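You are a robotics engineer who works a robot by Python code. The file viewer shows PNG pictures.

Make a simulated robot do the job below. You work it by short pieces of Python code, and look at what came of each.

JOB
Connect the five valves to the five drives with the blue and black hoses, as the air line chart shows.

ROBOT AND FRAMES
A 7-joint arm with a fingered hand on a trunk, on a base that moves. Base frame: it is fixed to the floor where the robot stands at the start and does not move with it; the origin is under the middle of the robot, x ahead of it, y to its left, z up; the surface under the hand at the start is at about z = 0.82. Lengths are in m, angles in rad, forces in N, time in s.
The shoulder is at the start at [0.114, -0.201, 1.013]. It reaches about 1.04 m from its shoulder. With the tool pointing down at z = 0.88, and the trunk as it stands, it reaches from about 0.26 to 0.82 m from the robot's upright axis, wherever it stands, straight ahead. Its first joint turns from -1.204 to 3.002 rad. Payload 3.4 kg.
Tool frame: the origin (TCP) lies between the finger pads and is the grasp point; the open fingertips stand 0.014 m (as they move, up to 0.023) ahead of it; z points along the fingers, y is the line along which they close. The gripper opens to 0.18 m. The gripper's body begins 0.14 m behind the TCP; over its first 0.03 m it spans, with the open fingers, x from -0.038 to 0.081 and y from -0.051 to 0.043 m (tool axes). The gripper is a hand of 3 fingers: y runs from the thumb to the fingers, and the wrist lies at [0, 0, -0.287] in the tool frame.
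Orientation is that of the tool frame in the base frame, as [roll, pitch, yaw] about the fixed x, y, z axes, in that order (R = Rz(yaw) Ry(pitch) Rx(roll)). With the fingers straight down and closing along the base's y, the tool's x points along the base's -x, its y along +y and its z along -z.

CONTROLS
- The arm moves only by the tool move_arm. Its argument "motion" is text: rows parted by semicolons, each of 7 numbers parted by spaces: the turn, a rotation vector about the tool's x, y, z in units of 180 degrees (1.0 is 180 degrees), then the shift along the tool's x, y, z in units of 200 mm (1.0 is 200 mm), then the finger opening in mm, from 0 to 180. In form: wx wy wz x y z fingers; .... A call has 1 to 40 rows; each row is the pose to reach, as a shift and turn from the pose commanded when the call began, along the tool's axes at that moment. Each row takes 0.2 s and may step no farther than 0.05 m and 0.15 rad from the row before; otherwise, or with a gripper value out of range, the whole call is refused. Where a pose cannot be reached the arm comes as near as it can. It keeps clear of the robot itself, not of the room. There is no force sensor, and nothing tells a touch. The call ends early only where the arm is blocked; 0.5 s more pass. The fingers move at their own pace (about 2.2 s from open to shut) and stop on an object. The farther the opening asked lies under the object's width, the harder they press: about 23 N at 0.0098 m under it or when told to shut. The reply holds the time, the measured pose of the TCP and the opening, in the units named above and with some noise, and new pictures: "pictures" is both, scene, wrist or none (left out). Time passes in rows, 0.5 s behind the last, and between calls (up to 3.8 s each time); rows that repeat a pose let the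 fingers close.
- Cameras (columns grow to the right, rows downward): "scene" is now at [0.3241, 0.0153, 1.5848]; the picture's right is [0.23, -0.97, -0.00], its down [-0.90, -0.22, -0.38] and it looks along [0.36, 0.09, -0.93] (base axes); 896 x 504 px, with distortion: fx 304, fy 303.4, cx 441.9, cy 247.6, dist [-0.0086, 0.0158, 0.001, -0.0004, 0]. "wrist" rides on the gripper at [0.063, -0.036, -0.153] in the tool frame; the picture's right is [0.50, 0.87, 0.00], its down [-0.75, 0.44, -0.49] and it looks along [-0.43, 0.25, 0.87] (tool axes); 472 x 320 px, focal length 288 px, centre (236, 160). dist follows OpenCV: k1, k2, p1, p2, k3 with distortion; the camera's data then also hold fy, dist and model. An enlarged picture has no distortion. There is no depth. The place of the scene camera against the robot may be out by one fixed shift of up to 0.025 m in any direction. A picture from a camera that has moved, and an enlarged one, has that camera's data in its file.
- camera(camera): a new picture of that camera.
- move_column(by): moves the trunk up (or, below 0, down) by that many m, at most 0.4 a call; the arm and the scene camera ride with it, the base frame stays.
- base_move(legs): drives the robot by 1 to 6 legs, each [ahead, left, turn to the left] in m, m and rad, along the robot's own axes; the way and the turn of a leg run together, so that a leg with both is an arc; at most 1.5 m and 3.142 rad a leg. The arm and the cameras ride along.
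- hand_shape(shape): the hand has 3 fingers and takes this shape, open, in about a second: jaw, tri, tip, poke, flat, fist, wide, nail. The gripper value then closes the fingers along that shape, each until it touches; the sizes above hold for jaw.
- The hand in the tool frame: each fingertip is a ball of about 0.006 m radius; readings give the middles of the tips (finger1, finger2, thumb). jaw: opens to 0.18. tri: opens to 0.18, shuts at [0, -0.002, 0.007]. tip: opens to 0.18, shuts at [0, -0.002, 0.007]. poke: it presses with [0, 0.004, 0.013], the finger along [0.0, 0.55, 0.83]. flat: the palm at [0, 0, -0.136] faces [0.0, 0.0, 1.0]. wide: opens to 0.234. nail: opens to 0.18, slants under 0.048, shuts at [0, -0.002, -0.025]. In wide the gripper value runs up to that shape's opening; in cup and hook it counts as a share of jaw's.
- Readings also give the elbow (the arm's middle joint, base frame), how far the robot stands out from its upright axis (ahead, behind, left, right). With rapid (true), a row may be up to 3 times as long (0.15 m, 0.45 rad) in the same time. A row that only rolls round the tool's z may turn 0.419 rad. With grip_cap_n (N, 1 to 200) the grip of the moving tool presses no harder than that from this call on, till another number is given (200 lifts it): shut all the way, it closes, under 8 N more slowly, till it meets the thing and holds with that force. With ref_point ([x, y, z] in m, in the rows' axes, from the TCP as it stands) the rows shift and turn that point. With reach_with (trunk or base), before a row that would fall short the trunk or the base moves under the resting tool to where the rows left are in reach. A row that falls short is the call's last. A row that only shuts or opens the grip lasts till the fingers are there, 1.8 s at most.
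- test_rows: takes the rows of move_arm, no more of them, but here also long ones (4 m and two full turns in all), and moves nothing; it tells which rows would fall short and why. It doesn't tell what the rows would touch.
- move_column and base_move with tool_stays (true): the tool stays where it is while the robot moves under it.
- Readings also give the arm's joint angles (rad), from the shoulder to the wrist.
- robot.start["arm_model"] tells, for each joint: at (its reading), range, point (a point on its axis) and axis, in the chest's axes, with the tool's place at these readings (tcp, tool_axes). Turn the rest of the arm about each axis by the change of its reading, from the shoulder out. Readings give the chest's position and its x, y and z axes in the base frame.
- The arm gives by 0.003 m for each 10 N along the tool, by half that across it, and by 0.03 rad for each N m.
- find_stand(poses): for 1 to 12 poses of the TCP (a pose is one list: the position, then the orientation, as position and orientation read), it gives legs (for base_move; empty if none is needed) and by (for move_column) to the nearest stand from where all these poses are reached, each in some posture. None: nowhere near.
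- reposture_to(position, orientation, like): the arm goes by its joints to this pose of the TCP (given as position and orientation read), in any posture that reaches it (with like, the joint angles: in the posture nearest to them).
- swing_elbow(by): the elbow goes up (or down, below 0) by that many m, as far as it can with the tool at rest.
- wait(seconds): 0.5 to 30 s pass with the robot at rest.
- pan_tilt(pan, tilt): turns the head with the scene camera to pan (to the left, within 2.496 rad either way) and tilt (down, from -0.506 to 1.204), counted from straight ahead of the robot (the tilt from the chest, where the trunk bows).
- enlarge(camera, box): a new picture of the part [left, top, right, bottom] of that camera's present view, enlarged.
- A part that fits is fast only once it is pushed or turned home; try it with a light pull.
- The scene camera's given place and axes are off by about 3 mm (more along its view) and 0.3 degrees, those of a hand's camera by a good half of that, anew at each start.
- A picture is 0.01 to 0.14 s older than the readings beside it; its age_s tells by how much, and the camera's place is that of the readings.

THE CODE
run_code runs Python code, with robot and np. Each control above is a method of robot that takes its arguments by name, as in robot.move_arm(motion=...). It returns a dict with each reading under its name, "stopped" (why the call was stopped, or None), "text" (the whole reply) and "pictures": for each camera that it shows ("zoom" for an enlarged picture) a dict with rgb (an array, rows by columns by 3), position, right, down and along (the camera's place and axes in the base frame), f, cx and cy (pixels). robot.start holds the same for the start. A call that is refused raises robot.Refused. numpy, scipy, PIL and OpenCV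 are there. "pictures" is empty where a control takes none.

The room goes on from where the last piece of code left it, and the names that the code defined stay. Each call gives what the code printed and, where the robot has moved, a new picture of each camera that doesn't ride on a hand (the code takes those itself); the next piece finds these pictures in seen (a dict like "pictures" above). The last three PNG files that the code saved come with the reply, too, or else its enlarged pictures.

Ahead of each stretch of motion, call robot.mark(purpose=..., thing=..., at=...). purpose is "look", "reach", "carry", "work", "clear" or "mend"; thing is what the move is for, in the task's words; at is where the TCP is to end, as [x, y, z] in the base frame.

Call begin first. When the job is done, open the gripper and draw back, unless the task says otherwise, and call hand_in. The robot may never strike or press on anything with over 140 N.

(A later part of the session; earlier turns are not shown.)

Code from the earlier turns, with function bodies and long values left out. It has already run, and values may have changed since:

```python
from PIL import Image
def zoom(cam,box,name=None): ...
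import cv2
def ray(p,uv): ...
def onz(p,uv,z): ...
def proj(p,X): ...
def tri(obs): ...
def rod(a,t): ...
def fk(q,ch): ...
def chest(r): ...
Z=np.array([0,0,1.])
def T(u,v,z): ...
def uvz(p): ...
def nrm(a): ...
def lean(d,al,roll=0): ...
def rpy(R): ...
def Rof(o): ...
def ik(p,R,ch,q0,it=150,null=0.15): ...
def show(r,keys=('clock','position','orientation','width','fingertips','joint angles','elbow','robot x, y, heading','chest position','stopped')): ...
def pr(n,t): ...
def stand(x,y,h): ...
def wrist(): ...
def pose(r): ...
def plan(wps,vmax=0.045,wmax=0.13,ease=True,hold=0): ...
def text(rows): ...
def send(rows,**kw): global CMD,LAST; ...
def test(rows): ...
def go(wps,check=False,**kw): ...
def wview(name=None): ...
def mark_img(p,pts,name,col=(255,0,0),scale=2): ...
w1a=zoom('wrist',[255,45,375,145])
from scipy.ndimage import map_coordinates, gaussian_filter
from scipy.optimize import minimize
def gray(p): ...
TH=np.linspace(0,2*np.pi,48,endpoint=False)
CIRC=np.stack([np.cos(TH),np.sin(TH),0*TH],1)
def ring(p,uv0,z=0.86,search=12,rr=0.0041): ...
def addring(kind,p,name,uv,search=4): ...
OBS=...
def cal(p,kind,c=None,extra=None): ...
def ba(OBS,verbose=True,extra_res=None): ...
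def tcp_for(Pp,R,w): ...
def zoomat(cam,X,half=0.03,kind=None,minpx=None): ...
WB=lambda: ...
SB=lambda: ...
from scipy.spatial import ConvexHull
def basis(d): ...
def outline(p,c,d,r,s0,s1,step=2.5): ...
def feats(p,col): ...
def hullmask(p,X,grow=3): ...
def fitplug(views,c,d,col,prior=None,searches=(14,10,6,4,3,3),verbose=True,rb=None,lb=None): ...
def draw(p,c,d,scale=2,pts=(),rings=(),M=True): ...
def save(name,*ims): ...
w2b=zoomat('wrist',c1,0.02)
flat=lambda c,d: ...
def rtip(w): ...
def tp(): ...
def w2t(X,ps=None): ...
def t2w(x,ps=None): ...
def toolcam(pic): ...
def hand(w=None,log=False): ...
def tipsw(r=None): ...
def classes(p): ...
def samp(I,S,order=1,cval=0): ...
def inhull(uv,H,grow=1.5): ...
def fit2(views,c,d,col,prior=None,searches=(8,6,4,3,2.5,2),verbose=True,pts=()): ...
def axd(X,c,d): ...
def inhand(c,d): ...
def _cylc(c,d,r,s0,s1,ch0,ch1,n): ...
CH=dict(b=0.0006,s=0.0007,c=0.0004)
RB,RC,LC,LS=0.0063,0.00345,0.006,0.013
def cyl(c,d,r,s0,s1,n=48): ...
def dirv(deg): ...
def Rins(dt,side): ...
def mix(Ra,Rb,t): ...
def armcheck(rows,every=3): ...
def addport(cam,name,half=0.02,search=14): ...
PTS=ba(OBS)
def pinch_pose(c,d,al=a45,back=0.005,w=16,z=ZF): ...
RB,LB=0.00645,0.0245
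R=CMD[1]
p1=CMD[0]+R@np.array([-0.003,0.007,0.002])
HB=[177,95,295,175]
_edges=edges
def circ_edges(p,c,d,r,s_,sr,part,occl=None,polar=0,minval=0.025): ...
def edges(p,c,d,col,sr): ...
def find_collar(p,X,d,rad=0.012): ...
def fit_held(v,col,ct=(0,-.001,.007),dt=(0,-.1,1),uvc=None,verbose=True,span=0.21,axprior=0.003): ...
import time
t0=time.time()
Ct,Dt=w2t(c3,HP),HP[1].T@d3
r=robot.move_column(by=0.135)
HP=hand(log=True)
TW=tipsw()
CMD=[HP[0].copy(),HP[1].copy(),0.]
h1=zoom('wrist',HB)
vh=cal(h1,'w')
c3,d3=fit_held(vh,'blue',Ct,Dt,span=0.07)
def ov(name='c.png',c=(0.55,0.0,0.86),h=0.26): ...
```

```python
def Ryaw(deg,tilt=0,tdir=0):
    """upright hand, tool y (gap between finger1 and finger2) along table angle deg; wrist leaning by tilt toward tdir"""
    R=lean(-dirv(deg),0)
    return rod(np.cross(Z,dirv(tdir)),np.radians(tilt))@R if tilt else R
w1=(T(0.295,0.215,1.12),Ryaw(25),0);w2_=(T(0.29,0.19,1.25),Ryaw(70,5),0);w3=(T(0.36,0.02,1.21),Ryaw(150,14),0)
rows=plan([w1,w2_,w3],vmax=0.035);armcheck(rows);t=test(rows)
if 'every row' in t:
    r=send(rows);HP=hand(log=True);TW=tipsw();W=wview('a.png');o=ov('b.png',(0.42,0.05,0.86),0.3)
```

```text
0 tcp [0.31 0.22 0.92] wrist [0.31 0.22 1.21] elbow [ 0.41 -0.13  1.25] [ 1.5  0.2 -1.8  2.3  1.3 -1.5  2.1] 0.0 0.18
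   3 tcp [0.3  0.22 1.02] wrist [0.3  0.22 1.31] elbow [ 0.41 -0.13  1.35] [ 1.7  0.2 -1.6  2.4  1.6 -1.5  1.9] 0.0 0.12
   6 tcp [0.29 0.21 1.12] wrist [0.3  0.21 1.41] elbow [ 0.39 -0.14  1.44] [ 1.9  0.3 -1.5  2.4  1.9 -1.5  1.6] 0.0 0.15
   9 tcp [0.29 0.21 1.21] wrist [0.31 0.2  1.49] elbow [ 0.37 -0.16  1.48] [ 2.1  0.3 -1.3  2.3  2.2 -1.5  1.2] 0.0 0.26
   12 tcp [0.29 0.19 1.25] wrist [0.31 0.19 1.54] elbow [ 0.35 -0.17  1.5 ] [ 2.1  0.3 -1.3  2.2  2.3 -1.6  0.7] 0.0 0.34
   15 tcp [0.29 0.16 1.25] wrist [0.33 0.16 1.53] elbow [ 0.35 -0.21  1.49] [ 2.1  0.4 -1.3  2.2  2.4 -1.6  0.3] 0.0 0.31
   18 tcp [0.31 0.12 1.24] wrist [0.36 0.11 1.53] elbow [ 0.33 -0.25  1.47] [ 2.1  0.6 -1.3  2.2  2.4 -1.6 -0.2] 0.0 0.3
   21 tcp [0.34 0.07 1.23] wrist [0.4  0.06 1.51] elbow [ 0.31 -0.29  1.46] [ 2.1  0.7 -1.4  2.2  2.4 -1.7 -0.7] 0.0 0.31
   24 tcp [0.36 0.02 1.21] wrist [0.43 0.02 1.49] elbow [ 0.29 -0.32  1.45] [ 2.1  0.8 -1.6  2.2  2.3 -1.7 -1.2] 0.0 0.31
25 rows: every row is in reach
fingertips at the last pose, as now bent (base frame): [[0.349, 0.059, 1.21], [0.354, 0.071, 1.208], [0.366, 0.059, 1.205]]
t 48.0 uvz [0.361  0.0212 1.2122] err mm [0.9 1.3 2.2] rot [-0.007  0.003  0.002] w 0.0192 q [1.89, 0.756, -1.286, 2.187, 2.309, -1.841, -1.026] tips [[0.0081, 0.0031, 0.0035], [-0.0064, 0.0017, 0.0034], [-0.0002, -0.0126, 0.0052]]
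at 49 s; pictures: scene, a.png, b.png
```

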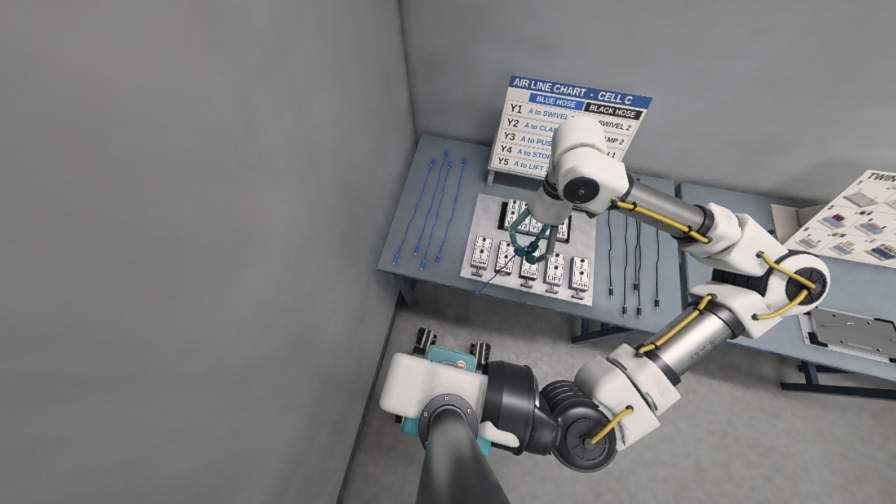

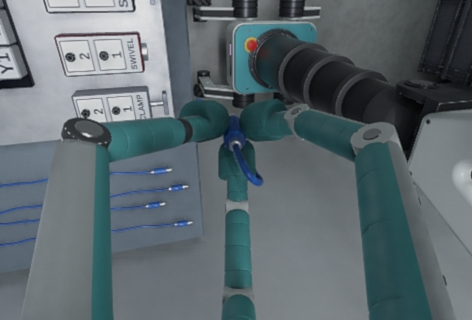

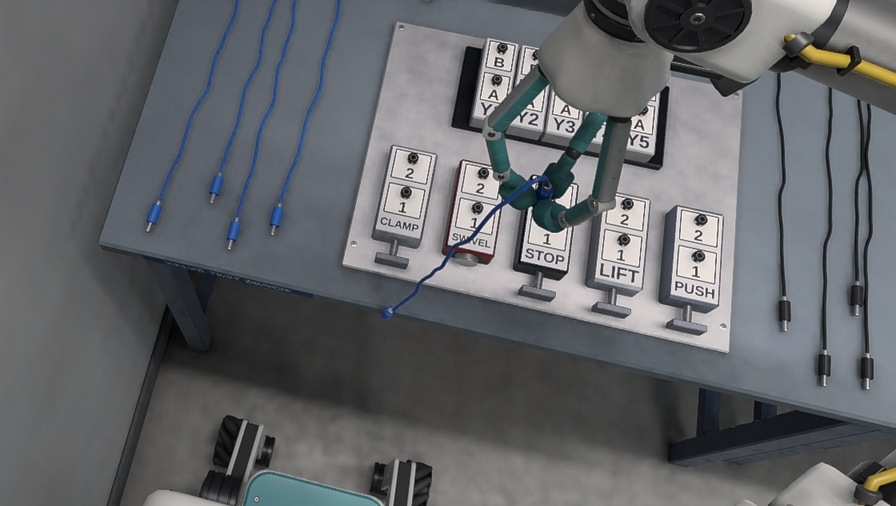

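```python
o=ov('a.png',(0.36,0.06,0.9),0.13)
print(uvz(onz(o,(448,253),0.82)))
h1=zoom('wrist',HB);vh=cal(h1,'w');HP=hand();TW=tipsw();c3,d3=fit_held(vh,'blue',Ct,Dt,span=0.14)
save('b.png',draw(vh,c3,d3,pts=TW))
```

```text
[0.3827 0.0529 0.82  ]
collar [228.  206.4] [(144, [-0.0, -5.0, 29.2]), (142, [-0.0, -5.1, 29.2]), (140, [-0.1, -5.1, 29.3]), (96, [-1.8, -2.9, 34.4])]
fit {'body': 119, 'collar': 45, 'stem': 7} score 142.5 c [0.3625 0.0182 1.2073] d [-0.1948 -0.0248 -0.9805]
  tool c [ 0.3 -3.6  3.9] d [-0.011  -0.0545  0.9985] theta 3.2 tip [-0.  -5.  29.1] dist to fingers [10.3  8.5  8.9] axial [-0.9 -0.7  1.8]
at 53 s; pictures: a.png, b.png
```

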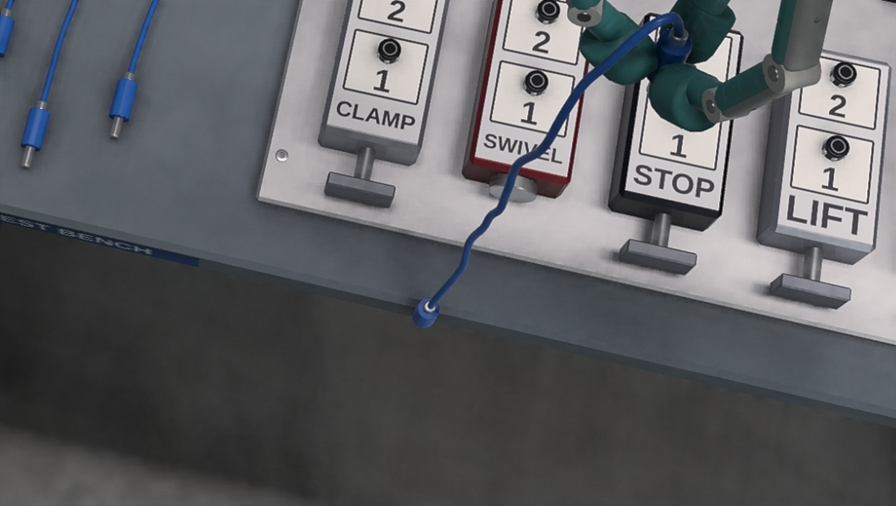

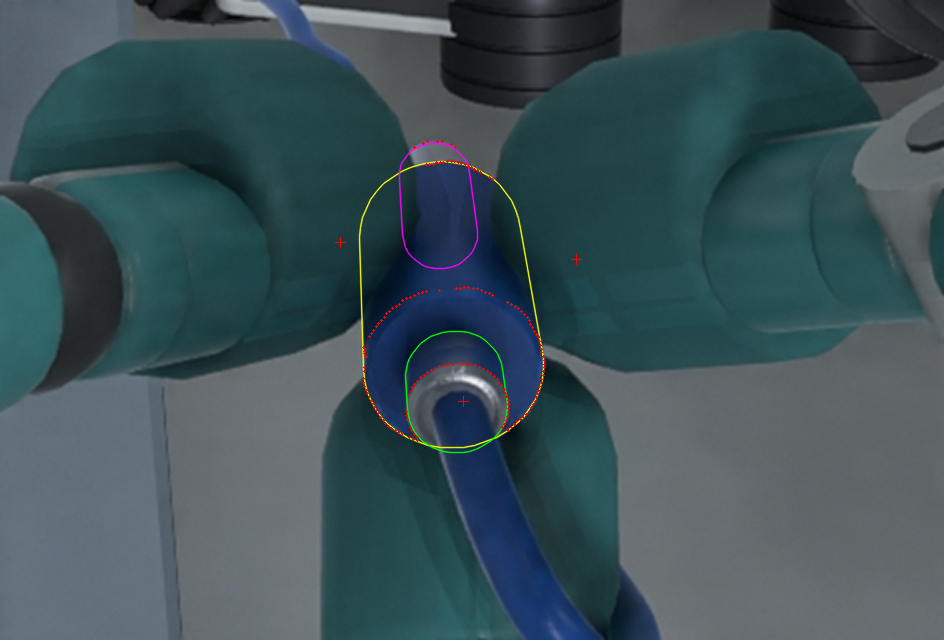

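```python
def Rvert(dt,deg):
    """plug axis dt (tool axes) straight down, tool y about along table angle deg"""
    R=Ryaw(deg);a=R@nrm(dt);ax=np.cross(a,-Z);n_=np.linalg.norm(ax)
    return rod(ax/n_,np.arcsin(n_))@R if n_>1e-9 else R
Ct,Dt=w2t(c3,HP),HP[1].T@d3;TIPt=Ct+(LB/2+LS)*Dt
port=PTS['Y2A'];Ri=Rvert(Dt,175);ph=port+0.028*Z-Ri@TIPt
wp=[(T(0.355,-0.015,1.14),Ryaw(172,14),0),(T(0.42,-0.02,1.07),Ryaw(175,8),0),(T(0.58,-0.018,0.99),Ri,0),(ph,Ri,0)]
rows=plan(wp,vmax=0.03);armcheck(rows);t=test(rows)
def look_held(col,port,span=0.07,name='a.png'):
    global HP,TW,Ct,Dt,TIPt,c3,d3,vh
    HP=hand(log=True);TW=tipsw();h1=zoom('wrist',HB2);vh=cal(h1,'w');c3,d3=fit_held(vh,col,Ct,Dt,span=span)
    Ct,Dt=w2t(c3,HP),HP[1].T@d3;TIPt=Ct+(LB/2+LS)*Dt
    tip=c3+(LB/2+LS)*d3;print('  tip-port uvz mm',np.round(uvz(tip-port)*1e3,1),'tilt',np.round(uvz(d3)[:2],3),'hand-cmd',np.round(uvz(HP[0]-CMD[0])*1e3,1))
    im=draw(vh,c3,d3,rings=[port]);save(name,im);return h1
HB2=[177,84,295,164]
if 'every row' in t:
    r=send(rows);h1=look_held('blue',port,0.14);W=wview('b.png');o=ov('c.png',(0.48,0.0,0.86),0.2)
```

```text
0 tcp [0.36 0.01 1.2 ] wrist [0.43 0.01 1.48] elbow [ 0.3  -0.33  1.41] [ 1.9  0.8 -1.4  2.2  2.3 -1.8 -1.2] 0.0 0.23
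   3 tcp [ 0.36 -0.02  1.12] wrist [ 0.42 -0.02  1.4 ] elbow [ 0.28 -0.36  1.39] [ 1.9  0.9 -1.6  2.3  2.1 -1.6 -1.6] 0.0 0.18
   6 tcp [ 0.43 -0.02  1.07] wrist [ 0.46 -0.02  1.35] elbow [ 0.3  -0.35  1.38] [ 1.9  0.9 -1.8  2.3  1.9 -1.5 -1.7] 0.0 0.26
   9 tcp [ 0.5  -0.02  1.03] wrist [ 0.53 -0.02  1.31] elbow [ 0.33 -0.32  1.37] [ 1.8  0.8 -1.8  2.   1.8 -1.5 -1.8] 0.0 0.47
   12 tcp [ 0.58 -0.02  0.99] wrist [ 0.6  -0.02  1.27] elbow [ 0.36 -0.28  1.35] [ 1.8  0.7 -1.9  1.8  1.7 -1.4 -2. ] 0.0 0.61
   15 tcp [ 0.65 -0.02  0.94] wrist [ 0.66 -0.01  1.23] elbow [ 0.38 -0.24  1.31] [ 1.6  0.5 -1.9  1.5  1.7 -1.4 -2.1] 0.0 0.64
   16 tcp [ 0.66 -0.01  0.93] wrist [ 0.67 -0.01  1.22] elbow [ 0.39 -0.23  1.31] [ 1.6  0.5 -1.8  1.4  1.7 -1.4 -2.1] 0.0 0.65
17 rows: every row is in reach
fingertips at the last pose, as now bent (base frame): [[0.652, 0.057, 0.931], [0.651, 0.071, 0.931], [0.666, 0.064, 0.929]]
t 56.5 uvz [ 0.6572 -0.0147  0.9323] err mm [ 0.5  0.3 -1.4] rot [-0.006  0.008  0.005] w 0.0192 q [1.415, 0.524, -1.513, 1.461, 1.47, -1.578, -2.124] tips [[0.0073, 0.002, 0.0036], [-0.0072, 0.0014, 0.0044], [-0.0002, -0.0126, 0.0052]]
collar [224.6 247.4] [(127, [0.3, -3.5, 29.5]), (122, [-1.4, -3.0, 30.5]), (121, [-0.0, -4.6, 29.4]), (102, [1.9, -5.7, 31.0])]
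fit {'body': 110, 'collar': 36, 'stem': 5} score 127.6 c [ 0.6595 -0.0151  0.9299] d [-0.0607 -0.0166 -0.998 ]
  tool c [ 0.2 -3.4  4.2] d [ 0.0055 -0.003   1.    ] theta 0.4 tip [ 0.3 -3.5 29.5] dist to fingers [8.9 8.8 9.2] axial [-0.6  0.1  1. ]
  tip-port uvz mm [-2.   0.  28.3] tilt [-0.061 -0.017] hand-cmd [-0.2  0.3  0.6]
at 57 s; pictures: scene, a.png, b.png, c.png
```

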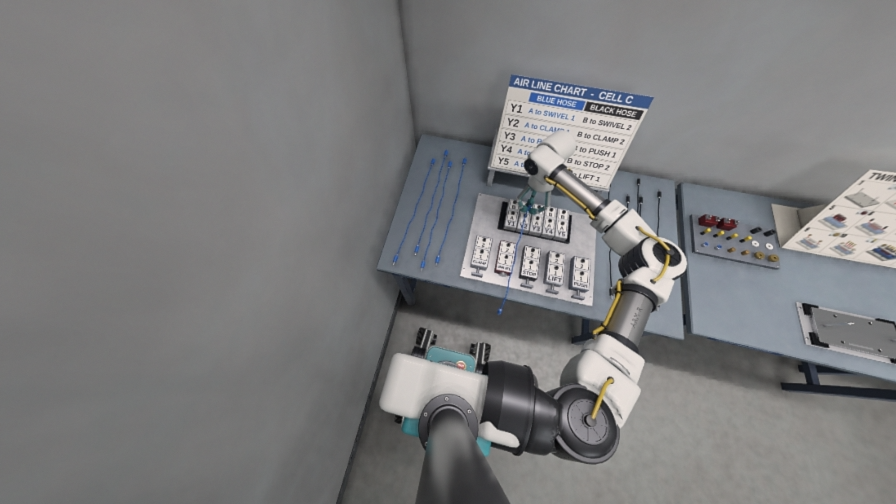

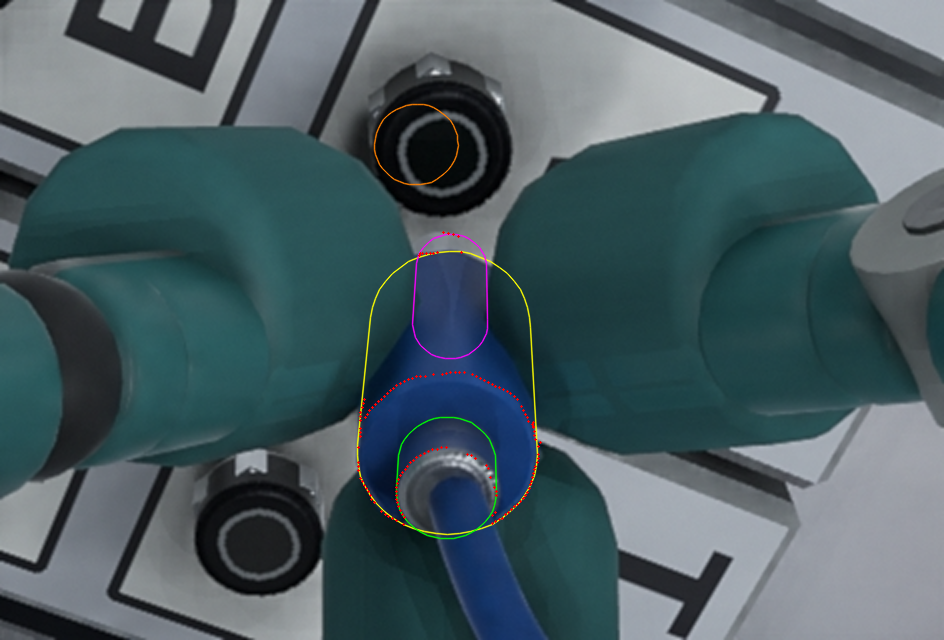

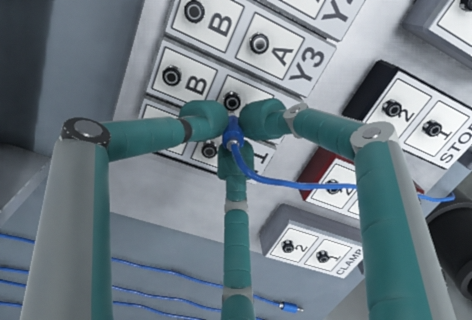

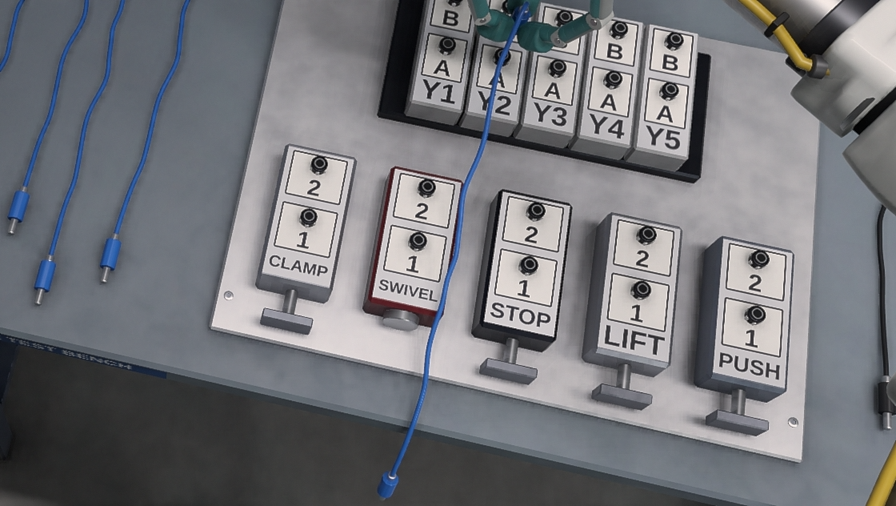

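```python
for n in ['Y2A','Y1A','Y3A','Y2B','Y3B','C1','C2','S1','S2']: addport('wrist',n,search=26)
print()
for n in ['Y1A','Y3A','Y4A','Y5A','Y4B','Y5B','C1','W1','S1','L1','P1','P2']: addport('scene',n,search=8)
PTS=ba(OBS)
```

```text
Y2A [254.7 168. ] 1.0 69 | Y1A [252.7 169.1] 1.0 64 | Y3A [254.3 166.9] 1.01 62 | Y2B [254.9 169.8] 1.0 66 | Y3B [254.3  63. ] 1.01 63 | C1 [245.3 157.4] 0.96 66 | C2 [243.8 156.1] 0.96 66 | S1 [250.8 153.6] 0.98 68 | S2 [247.4 157.5] 0.96 67 | 
Y1A [444.7 250.5] 0.97 32 | Y3A [446.7 250.9] 0.96 48 | Y4A [447.1 254. ] 0.97 58 | Y5A [447.7 251.7] 0.97 58 | Y4B [448.8 253.5] 0.97 54 | Y5B [445.3 250.5] 0.98 59 | C1 [446.8 253.7] 0.96 59 | W1 [447.5 255.9] 0.95 62 | S1 [446.9 252. ] 0.95 63 | L1 [448.8 255.3] 0.96 57 | P1 [447.4 253.1] 0.95 60 | P2 [446.3 256. ] 0.95 59 | 
rms 0.37259704882308636 scene [-0.0102  0.0062  0.0133  0.0025 -0.0033 -0.003 ] wrist [-0.0012  0.0003 -0.0031 -0.0009  0.0005  0.0014] sd [0.0017 0.0024 0.002  0.0025 0.0018 0.0019 0.0005 0.0007 0.0008 0.0014 0.0014 0.0021]
[[-0.   0.1  0.  -0.7 -0.2  0.3]
 [ 0.   0.1 -0.  -1.4  0.  -0.2]
 [-0.1 -0.1 -0.   0.5 -0.1 -0.1]
 [ 0.  -0.1  0.   0.6  0.1  0.1]
 [-0.   0.2  0.  -0.4  0.1 -1. ]
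 [ 0.2 -0.3  0.7  0.6  0.4  0.3]
 [-0.2  0.2 -0.1 -0.3 -0.2  0. ]
 [ 0.2 -0.2 -0.3  0.4  0.3  0. ]
 [-0.  -0.1 -0.   0.4 -0.  -0.2]
 [-0.3  0.1 -0.  -0.3 -0.5  0.6]
 [ 0.1  0.   0.   0.1  0.1 -0. ]]
C1 [0.4824 0.1126 0.87  ] [0.0005 0.0004 0.0007]
C2 [0.5293 0.113  0.8699] [0.0005 0.0004 0.0007]
L1 [ 0.4836 -0.1512  0.87  ] [0.0008 0.0008 0.0008]
L2 [ 0.5308 -0.151   0.87  ] [0.0008 0.0008 0.0008]
P1 [ 0.484  -0.2392  0.87  ] [0.001  0.001  0.0008]
P2 [ 0.5311 -0.2388  0.87  ] [0.001  0.001  0.0008]
S1 [ 0.4833 -0.0634  0.8698] [0.0007 0.0007 0.0007]
S2 [ 0.5302 -0.0629  0.8701] [0.0006 0.0006 0.0007]
W1 [0.4827 0.0247 0.8701] [0.0006 0.0005 0.0008]
W2 [0.5297 0.0251 0.8701] [0.0006 0.0005 0.0007]
Y1A [0.6581 0.0298 0.8783] [0.0005 0.0005 0.0008]
Y1B [0.7062 0.0301 0.8783] [0.0006 0.0006 0.0009]
Y2A [ 0.6583 -0.0162  0.8783] [0.0006 0.0006 0.0008]
Y2B [ 0.7064 -0.0159  0.8784] [0.0006 0.0006 0.0009]
Y3A [ 0.6585 -0.0622  0.8783] [0.0006 0.0006 0.0008]
Y3B [ 0.7067 -0.062   0.8782] [0.0007 0.0007 0.0009]
Y4A [ 0.6587 -0.1082  0.8783] [0.0007 0.0007 0.0009]
Y4B [ 0.7068 -0.108   0.8783] [0.0008 0.0008 0.0009]
Y5A [ 0.6589 -0.1542  0.8783] [0.0008 0.0008 0.0009]
Y5B [ 0.7069 -0.1539  0.8783] [0.0009 0.0009 0.0009]
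bn1 [0.4172 0.2242 0.8272] [0.0007 0.0006 0.0017]
bn1tip [0.3931 0.2257 0.8257] [0.0007 0.0006 0.002 ]
bn2 [0.4294 0.2561 0.8272] [0.0008 0.0007 0.0017]
bn3 [0.3979 0.311  0.8272] [0.0008 0.0008 0.0017]
bn3tip [0.3739 0.3104 0.8279] [0.0008 0.0007 0.0018]
bn4 [0.4519 0.3483 0.8272] [0.0008 0.0008 0.0017]
screw [0.416  0.1613 0.8282] [0.0007 0.0005 0.001 ]
screw2 [0.737  0.1636 0.8285] [0.003  0.0013 0.0053]
at 57 s; pictures: 244_zoom.png, 246_zoom.png, 248_zoom.png
```

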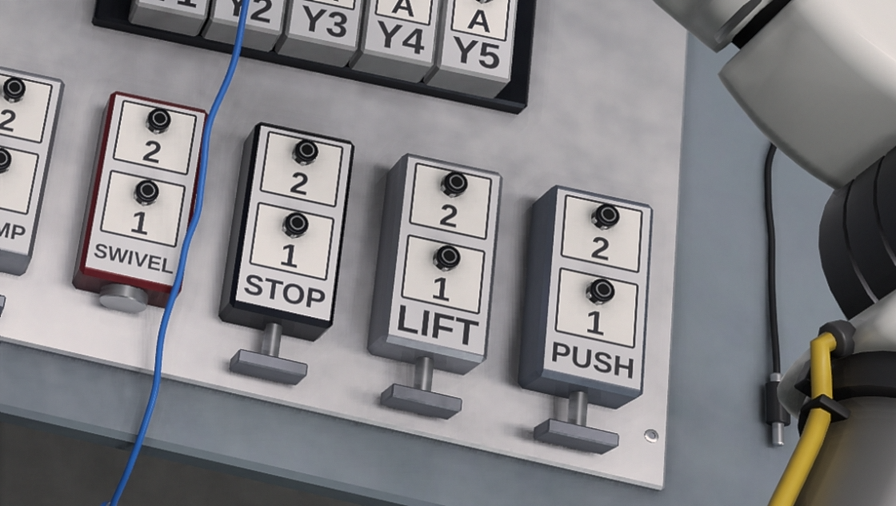

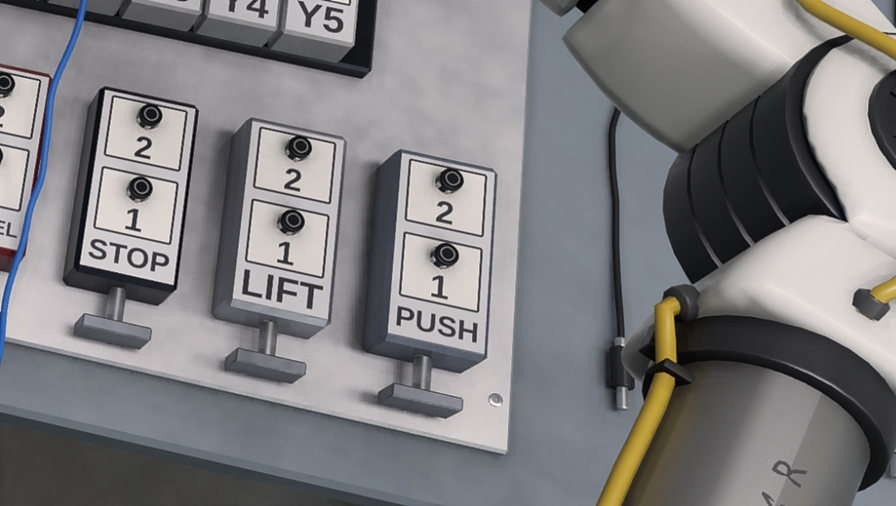

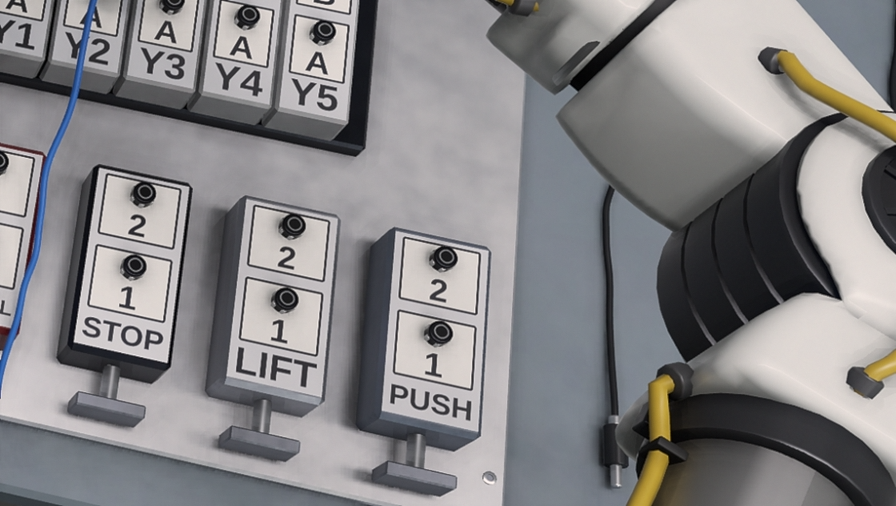

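```python
vs=[cal(w1a,'w'),cal(w2b,'w')];cb=T(0.417,0.224,0.8265);db=T(-0.9976,0.069,0)
for rb,lb in [(.0063,.024),(.0064,.024),(.0065,.024),(.0064,.0245),(.0065,.0245),(.0065,.025)]:
    print(rb,lb,end=' ');cc,dd=fitplug(vs,cb,db,'blue',flat,rb=rb,lb=lb,searches=(6,4,3,3))
    print('        single',end=' ');cc,dd=fitplug(vs[1:],cb,db,'blue',flat,rb=rb,lb=lb,searches=(6,4,3,3))
port=PTS['Y2A'];h1=look_held('blue',port)
```

```text
0.0063 0.024 fit n [72, 155] rms 0.78 c [0.4172 0.2241 0.8262] d [-0.9972  0.0741  0.    ]
        single fit n [155] rms 0.3 c [0.4189 0.2247 0.8283] d [-0.9976  0.0691 -0.    ]
0.0064 0.024 fit n [72, 154] rms 0.52 c [0.417 0.224 0.826] d [-0.9976  0.0689  0.    ]
        single fit n [155] rms 0.37 c [0.4176 0.2242 0.8266] d [-0.9977  0.0681  0.    ]
0.0065 0.024 fit n [72, 154] rms 0.65 c [0.4168 0.2239 0.8257] d [-0.9979  0.0647  0.    ]
        single fit n [153] rms 0.55 c [0.4162 0.2237 0.825 ] d [-0.9978  0.0663  0.    ]
0.0064 0.0245 fit n [73, 156] rms 0.56 c [0.4167 0.2238 0.8254] d [-0.9976  0.0689 -0.    ]
        single fit n [156] rms 0.35 c [0.4163 0.2237 0.825 ] d [-0.9976  0.0695 -0.    ]
0.0065 0.0245 fit n [73, 156] rms 0.82 c [0.4164 0.2236 0.825 ] d [-0.9978  0.0656 -0.    ]
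        single fit n [155] rms 0.31 c [0.415  0.2232 0.8234] d [-0.9976  0.0686  0.    ]
0.0065 0.025 fit n [75, 157] rms 1.23 c [0.4163 0.2235 0.8246] d [-0.9978  0.0662 -0.    ]
        single fit n [156] rms 0.42 c [0.4137 0.2227 0.8217] d [-0.9975  0.0703 -0.    ]
collar [225.9 246. ] [(123, [-1.1, -3.3, 30.4]), (122, [-1.1, -3.2, 30.5]), (120, [-0.2, -5.0, 29.6]), (114, [-1.0, -4.0, 33.6])]
fit {'body': 107, 'collar': 27, 'stem': 10} score 121.8 c [ 0.6595 -0.0145  0.9289] d [-0.0683  0.0169 -0.9975]
  tool c [-0.4 -3.4  5.2] d [-0.0273  0.0074  0.9996] theta 1.6 tip [-1.1 -3.2 30.5] dist to fingers [9.4 8.3 9.2] axial [-1.8 -0.6 -0.1]
  tip-port uvz mm [-0.5  2.1 25.5] tilt [-0.068  0.017] hand-cmd [-0.2  0.3  0.6]
at 57 s; pictures: a.png
```

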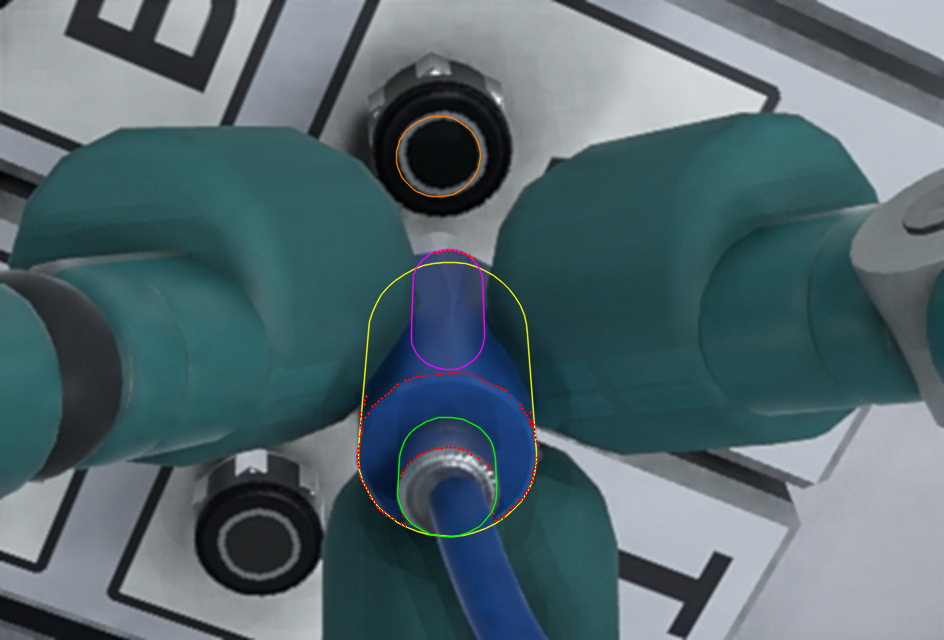

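```python
RB,LB=0.0064,0.024
from scipy.ndimage import distance_transform_edt
def front_pts(p,c,d,col):
    """scan from the body toward the tip: body's front rim and stem's tip, as pixel points"""
    im,teal,blue,lg=classes(p);a=proj(p,c+0.002*d);b=proj(p,c+(LB/2+LS)*d);ax=nrm(b-a);sd=np.array([-ax[1],ax[0]]);k=p['f']/np.linalg.norm(c-p['position'])
    ts=np.arange(0.002*k,0.019*k,0.5);body=[];stem=[]
    for o in np.arange(-0.005*k,0.005*k,1.5):
        S=a+o*sd+ts[:,None]*ax;I=np.stack([samp(im[...,i],S) for i in range(3)],-1);tl=samp(cv2.dilate(teal,np.ones((3,3))),S,0,1)
        F=(I[:,2]-I[:,0])/(I.sum(1)+30)*3 if col=='blue' else -np.log(I.mean(1)+10)*0.6
        g=-(F[4:]-F[:-4]);ok=np.array([not tl[max(0,j-3):j+8].any() for j in range(len(g))])
        if col=='blue': ok&=F[:-4]>0.3
        g=np.where(ok,g,0);j=g.argmax()
        if g[j]<0.12 or j<1 or j>len(g)-2 or g[j-1]==0 or g[j+1]==0: continue
        t=ts[j+2]+0.25*(g[j-1]-g[j+1])/min(g[j-1]-2*g[j]+g[j+1],-1e-6);body.append(a+o*sd+t*ax)
    return np.array(body)
def hull_res(p,X,pts):
    h=ConvexHull(proj(p,X)).equations;return (pts@h[:,:2].T+h[:,2]).max(1)
def fit_held(v,col,ct=(0,-.003,.005),dt=(0,0,1),uvc=None,verbose=True,span=0.07,axprior=0.003,tipuv=None):
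    c=t2w(ct,HP);d=HP[1]@nrm(dt);sC=-LB/2-LC
    uvc=find_collar(v,c+sC*d,d) if uvc is None else np.array(uvc)
    o,rd=ray(v,uvc);ctr=t2w([0,-.002,.004],HP);X=o+rd*((c+sC*d-o)@rd);c=X-sC*d
    fp=front_pts(v,c,d,col);v['skip']=('stem',);v['fp']=fp
    def pri(c,d):
        out=list(np.cross(ctr-c,d)/axprior)
        if len(fp)>3:
            e=hull_res(v,cyl(c,d,RB,-LB/2,LB/2),fp);out+=list(np.sign(e)*np.sqrt(2*(np.sqrt(1+(e/0.7)**2)-1))*0.8)
        if tipuv is not None: out+=list((proj(v,c+(LB/2+LS)*d)-tipuv)/0.7)
        return out
    res=[]
    for ax,ay in [(0,0),(span,0),(-span,0),(0,span),(0,-span)]:
        dd=HP[1]@nrm(nrm(dt)+[ax,ay,0]);cc,dd=fit2([v],X-sC*dd,dd,col,prior=pri,searches=(7,5,4,3,2.5,2,2),verbose=False);res.append((fit2.score,cc,dd))
    res.sort(key=lambda t:-t[0])
    if verbose: print('front pts',len(fp),[(round(s_),np.round(w2t(cc+(LB/2+LS)*dd,HP)*1e3,1).tolist()) for s_,cc,dd in res])
    cc,dd=fit2([v],res[0][1],res[0][2],col,prior=pri,searches=(2,2),verbose=verbose)
    fitplug.M+= [(v,0,0,q,'body',0) for q in fp]
    if verbose: inhand(cc,dd)
    return cc,dd
def boost(im,lo=1,hi=99.5,gam=0.75):
    a,b=np.percentile(im,[lo,hi]);return (np.clip((im.astype(float)-a)/(b-a),0,1)**gam*255).astype(np.uint8)
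HB2=[193,97,272,150]
def look_held(col,port=None,span=0.07,name='a.png',**kw):
    global HP,TW,Ct,Dt,TIPt,c3,d3,vh,GAP
    HP=hand(log=True);TW=tipsw();h1=zoom('wrist',HB2);vh=cal(h1,'w');c3,d3=fit_held(vh,col,Ct,Dt,span=span,**kw)
    Ct,Dt=w2t(c3,HP),HP[1].T@d3;TIPt=Ct+(LB/2+LS)*Dt;tip=c3+(LB/2+LS)*d3
    if port is not None: GAP=tip-port;print('  tip-port uvz mm',np.round(uvz(GAP)*1e3,1),'tilt',np.round(uvz(d3)[:2],3),'hand-cmd',np.round(uvz(HP[0]-CMD[0])*1e3,1))
    vb=dict(vh);vb['rgb']=boost(vh['rgb']);raw=draw(vb,None,None)[:,220:720]
    save(name,draw(vh,c3,d3,rings=[port] if port is not None else [])[:,220:720],raw);return h1
h1=look_held('blue',port)
```

```text
front pts 30 [(145, [0.6, -5.1, 28.4]), (143, [0.6, -5.1, 28.3]), (142, [0.6, -5.1, 28.2]), (140, [0.6, -5.1, 28.4]), (129, [-0.2, -4.7, 30.7])]
fit {'body': 172, 'collar': 23, 'stem': 0} score 146.0 c [ 0.6604 -0.0155  0.9306] d [-0.0306 -0.0134 -0.9994]
  tool c [ 0.6 -4.2  3.5] d [-0.0003 -0.0328  0.9995] theta 1.9 tip [ 0.6 -5.1 28.5] dist to fingers [9.2 9.6 8.3] axial [-0.1  0.7  2. ]
  tip-port uvz mm [ 1.3  0.3 27.4] tilt [-0.031 -0.013] hand-cmd [-0.2  0.3  0.6]
at 57 s; pictures: a.png
```

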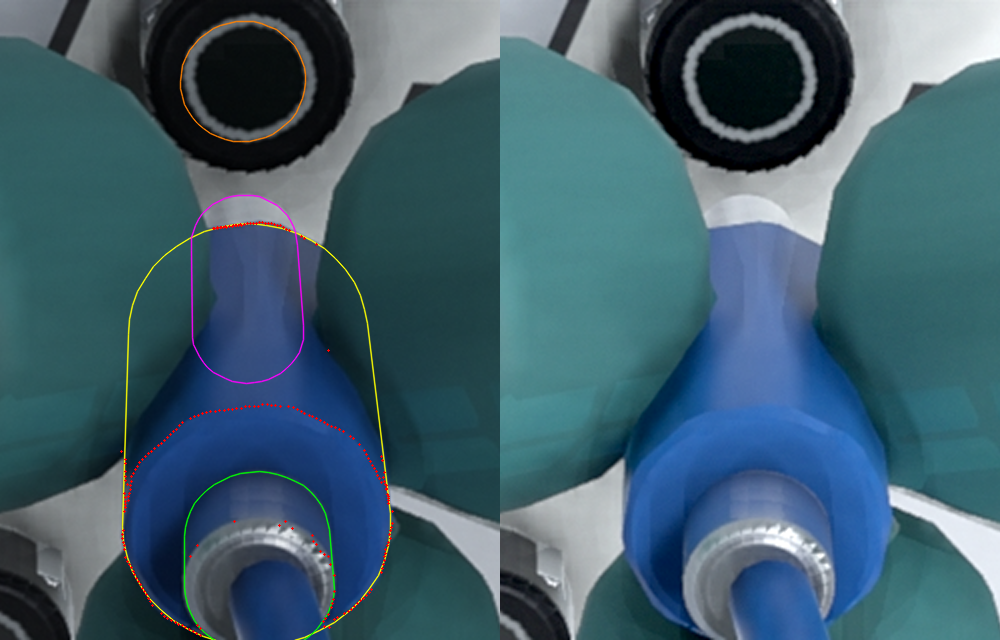

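```python
def local_port(name,search=14):
    """port position from its ring in the present wrist view"""
    z=cal(zoomat('wrist',PTS[name],0.012),'w');c,k,q=ring(z,proj(z,PTS[name]).round(),z=PTS[name][2],search=search);X=onz(z,c,PTS[name][2])
    print('  ring',name,'offset mm',np.round(uvz(X-PTS[name])*1e3,2),'k',round(k,2),'q',round(q));return X if q>35 and .9<k<1.1 else PTS[name]
def aim(target,upright=True):
    """commanded pose that brings the measured stem tip to target, plug upright"""
    tip=HP[0]+HP[1]@TIPt;a=HP[1]@Dt;ax=np.cross(a,-Z);n_=np.linalg.norm(ax);dR=rod(ax/n_,np.arcsin(n_)) if upright else np.eye(3)
    Rn=dR@HP[1];pn=target-Rn@TIPt
    return CMD[0]+(pn-HP[0]),dR@CMD[1]
lp=local_port('Y2A')
p,R=aim(lp+0.003*Z)
r=go([(p,R,0)],vmax=0.01);h1=look_held('blue',lp)
```

```text
ring Y2A offset mm [-0.31 -0.23  0.  ] k 0.94 q 68
t 57.7 uvz [ 0.6536 -0.0147  0.9099] err mm [-0.7  1.1  0.7] rot [-0.006  0.006  0.004] w 0.0192 q [1.381, 0.55, -1.534, 1.499, 1.424, -1.508, -2.107] tips [[0.0073, 0.002, 0.0036], [-0.0072, 0.0014, 0.0044], [-0.0006, -0.0133, 0.0055]]
front pts 36 [(155, [0.8, -5.2, 28.4]), (145, [-0.0, -4.8, 31.0]), (140, [0.0, -4.8, 30.8]), (140, [0.0, -4.8, 30.7]), (139, [0.1, -4.9, 30.6])]
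fit {'body': 169, 'collar': 29, 'stem': 0} score 151.9 c [ 0.6585 -0.0171  0.9065] d [ 0.0004 -0.0085 -1.    ]
  tool c [ 0.6 -4.4  3.5] d [ 0.0092 -0.0315  0.9995] theta 1.9 tip [ 0.8 -5.2 28.5] dist to fingers [9.3 9.7 8.9] axial [-0.1  0.6  2.2]
  tip-port uvz mm [ 0.5 -1.   3.3] tilt [ 0.    -0.008] hand-cmd [ 0.1 -0.4  1. ]
at 58 s; pictures: scene, a.png
```

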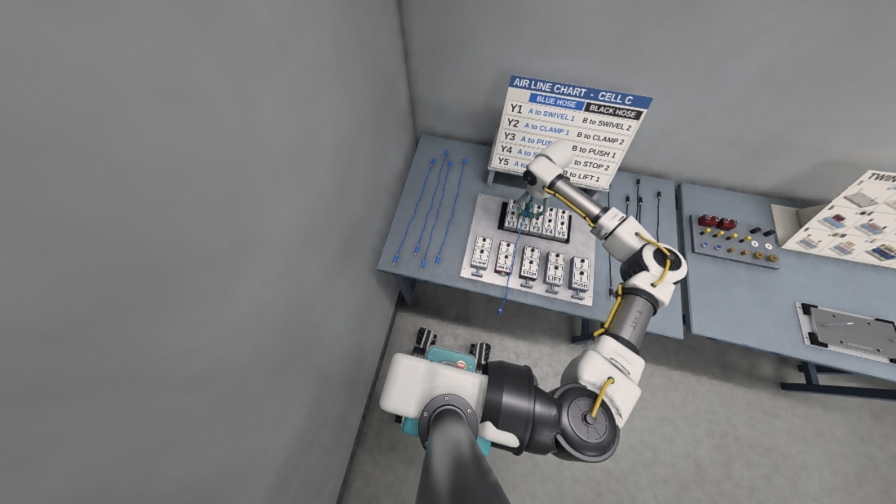

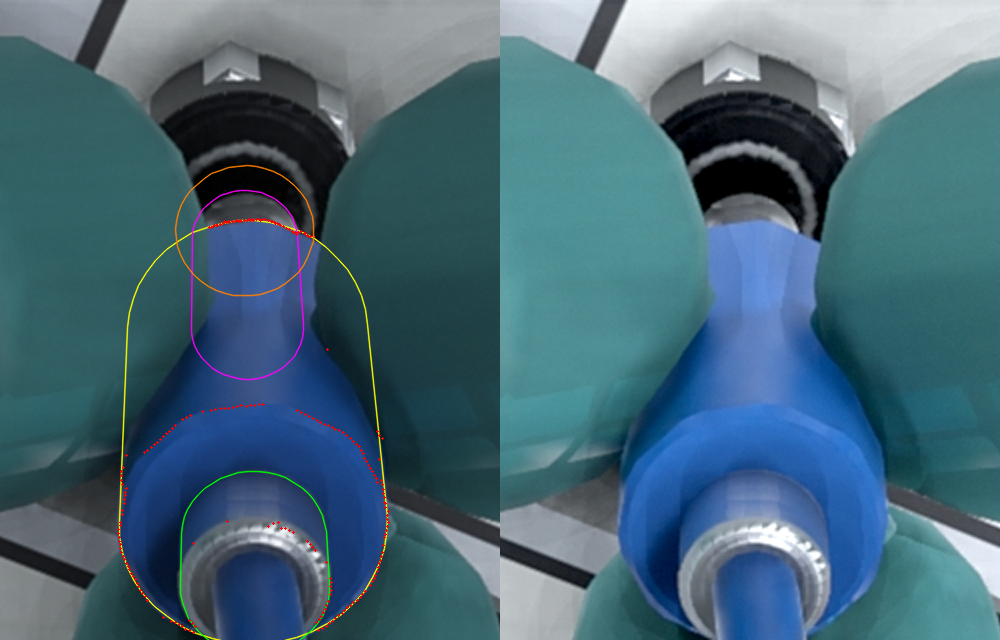

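```python
def arc_port(v,name,guess=None,search=14):
    X=PTS[name] if guess is None else guess;g=gaussian_filter(gray(v),0.7);c=proj(v,X);e=proj(v,X+0.0039*CIRC)-c
    sel=e[:,1]<-0.25*np.abs(e[:,1]).max();e=e[sel];tl=classes(v)[1]
    def sc(o):
        f=lambda m:samp(g,o+e*m);ok=samp(tl,o+e*1.3,0)+samp(tl,o+e,0)==0
        return np.sum(np.clip(f(1)-np.maximum(f(.75),f(1.27)),-10,50)*ok)/len(e)
    G=[(sc(c+[a,b]),a,b) for a in range(-search,search+1) for b in range(-search,search+1)];s_,a,b=max(G)
    r=minimize(lambda o:-sc(o),c+[a,b],method='Nelder-Mead',options=dict(initial_simplex=c+[a,b]+np.array([[0,0],[.7,0],[0,.7]]),xatol=.02))
    Xn=onz(v,r.x,X[2]);print('  arc',name,np.round(uvz(Xn-X)*1e3,2),'q',round(-r.fun));return Xn if -r.fun>15 else X
lp=arc_port(vh,'Y2A',lp);tip=HP[0]+HP[1]@TIPt;print(np.round(uvz(tip-lp)*1e3,2))
robot.mark(purpose='work',thing='blue hose into Y2 A',at=[float(x) for x in CMD[0]-0.018*Z])
Ct0=Ct.copy();p0,R=CMD[0].copy(),CMD[1]
r=send([(p0-h*Z,R,0) for h in (0.003,0.007,0.012,0.017)]);h1=look_held('blue',lp);print('shift in hand',np.round((Ct-Ct0)*1e3,1))
sc_=zoomat('scene',lp,0.03,minpx=25);Image.fromarray(sc_['rgb']).save('b.png')
```

```text
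arc Y2A [ 0.52 -1.07  0.  ] q 40
[-0.02  0.12  3.29]
t 58.8 uvz [ 0.6546 -0.0149  0.8984] err mm [0.3 1.  6.2] rot [-0.006  0.002  0.004] w 0.0195 q [1.363, 0.545, -1.538, 1.485, 1.408, -1.489, -2.114] tips [[0.0073, 0.0011, 0.0048], [-0.0072, 0.0014, 0.0044], [-0.0006, -0.0133, 0.0055]]
front pts 37 [(152, [0.6, -4.4, 30.2]), (150, [0.6, -4.4, 30.3]), (150, [0.6, -4.4, 30.2]), (148, [0.6, -4.4, 30.4]), (148, [0.8, -4.5, 29.9])]
fit {'body': 156, 'collar': 36, 'stem': 0} score 147.9 c [ 0.6592 -0.0165  0.8937] d [-0.0154 -0.0299 -0.9994]
  tool c [-0.1 -4.1  5.2] d [ 0.0296 -0.0147  0.9995] theta 1.9 tip [ 0.6 -4.4 30.2] dist to fingers [9.  8.9 9.2] axial [-0.2 -1.1  0.4]
  tip-port uvz mm [ 0.3  0.2 -9.6] tilt [-0.015 -0.03 ] hand-cmd [ 1.1 -0.4  6.7]
shift in hand [-0.7  0.3  1.6]
at 59 s; pictures: scene, a.png, b.png
```

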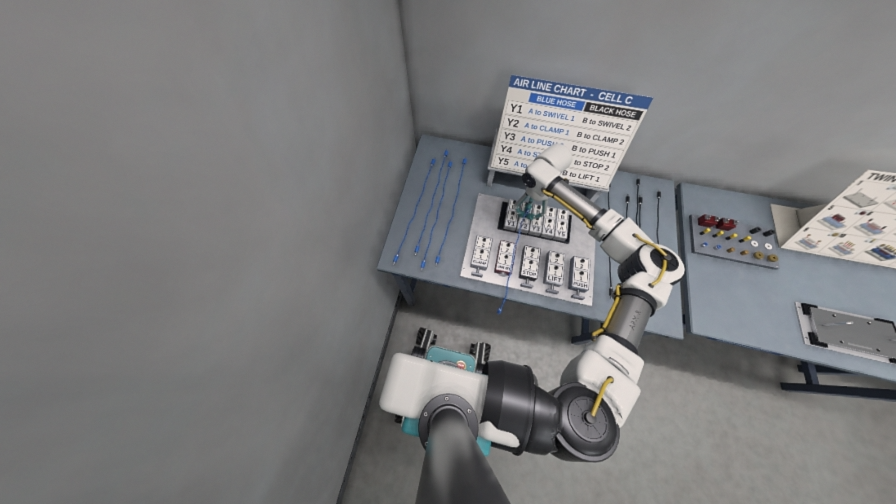

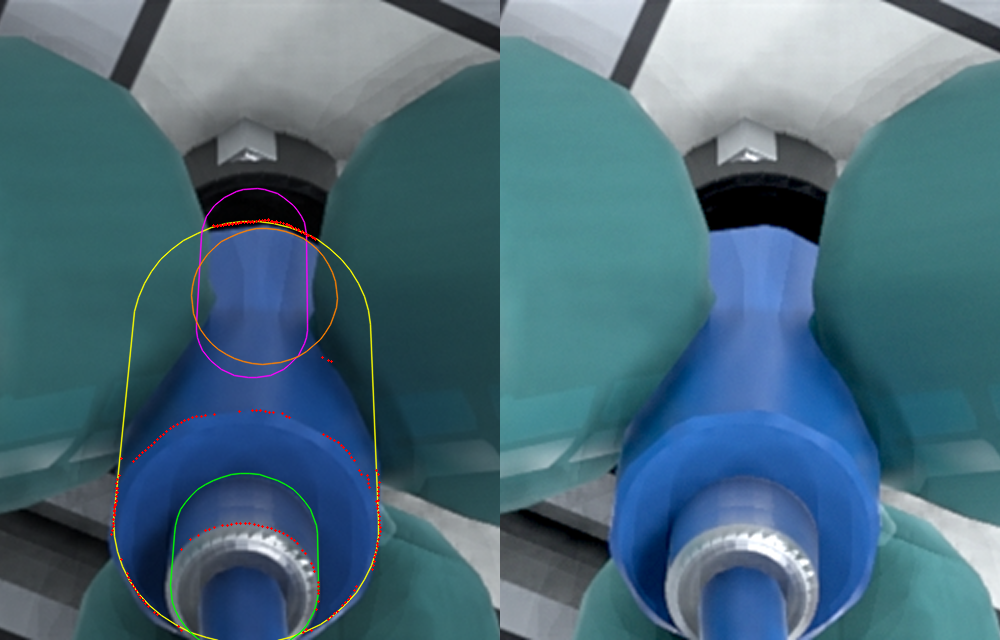

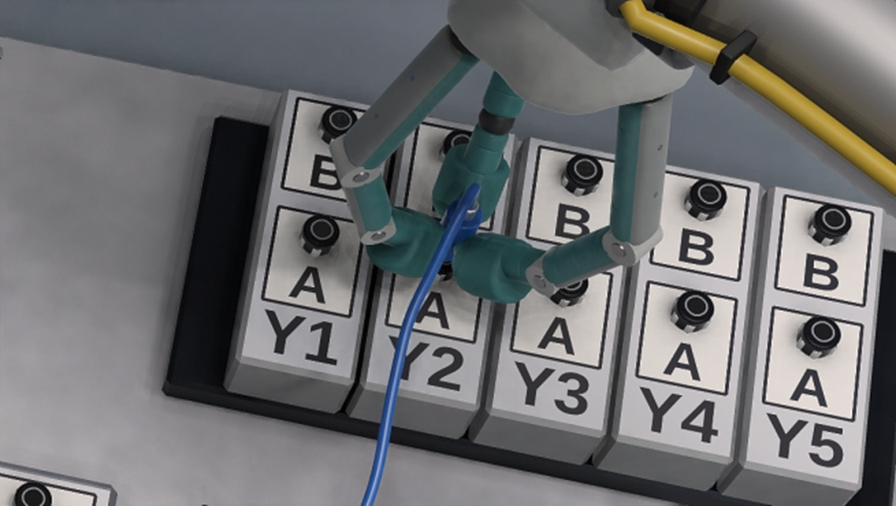

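```python
zprev=vh['rgb'].copy()
p0=CMD[0].copy()
r=send([(p0-h*Z,R,0) for h in (0.002,0.004)]);h1=look_held('blue',lp);print('shift in hand',np.round((Ct-Ct0)*1e3,1))
save('b.png',cv2.resize(zprev[40:200,150:330],None,fx=4,fy=4),cv2.resize(vh['rgb'][40:200,150:330],None,fx=4,fy=4))
```

```text
t 59.5 uvz [ 0.6542 -0.0155  0.8976] err mm [0.  0.3 9.4] rot [-0.006  0.     0.004] w 0.0195 q [1.36, 0.541, -1.538, 1.478, 1.407, -1.487, -2.117] tips [[0.0072, 0.0016, 0.0046], [-0.0072, 0.0014, 0.0044], [0.0001, -0.0135, 0.0049]]
front pts 34 [(146, [1.0, -3.9, 29.5]), (146, [0.9, -3.8, 29.8]), (145, [0.9, -3.8, 29.7]), (144, [0.9, -3.9, 29.6]), (144, [0.9, -3.8, 29.8])]
fit {'body': 160, 'collar': 33, 'stem': 0} score 143.0 c [ 0.6596 -0.017   0.8937] d [-0.03   -0.0345 -0.999 ]
  tool c [ 0.  -3.9  4.6] d [0.0368 0.0013 0.9993] theta 2.1 tip [ 0.9 -3.9 29.6] dist to fingers [9.1 8.9 9.6] axial [ 0.3 -0.4  0.3]
  tip-port uvz mm [ 0.3 -0.4 -9.5] tilt [-0.03  -0.035] hand-cmd [ 1.6 -0.8 10.1]
shift in hand [-0.6  0.5  1. ]
at 60 s; pictures: scene, a.png, b.png
```

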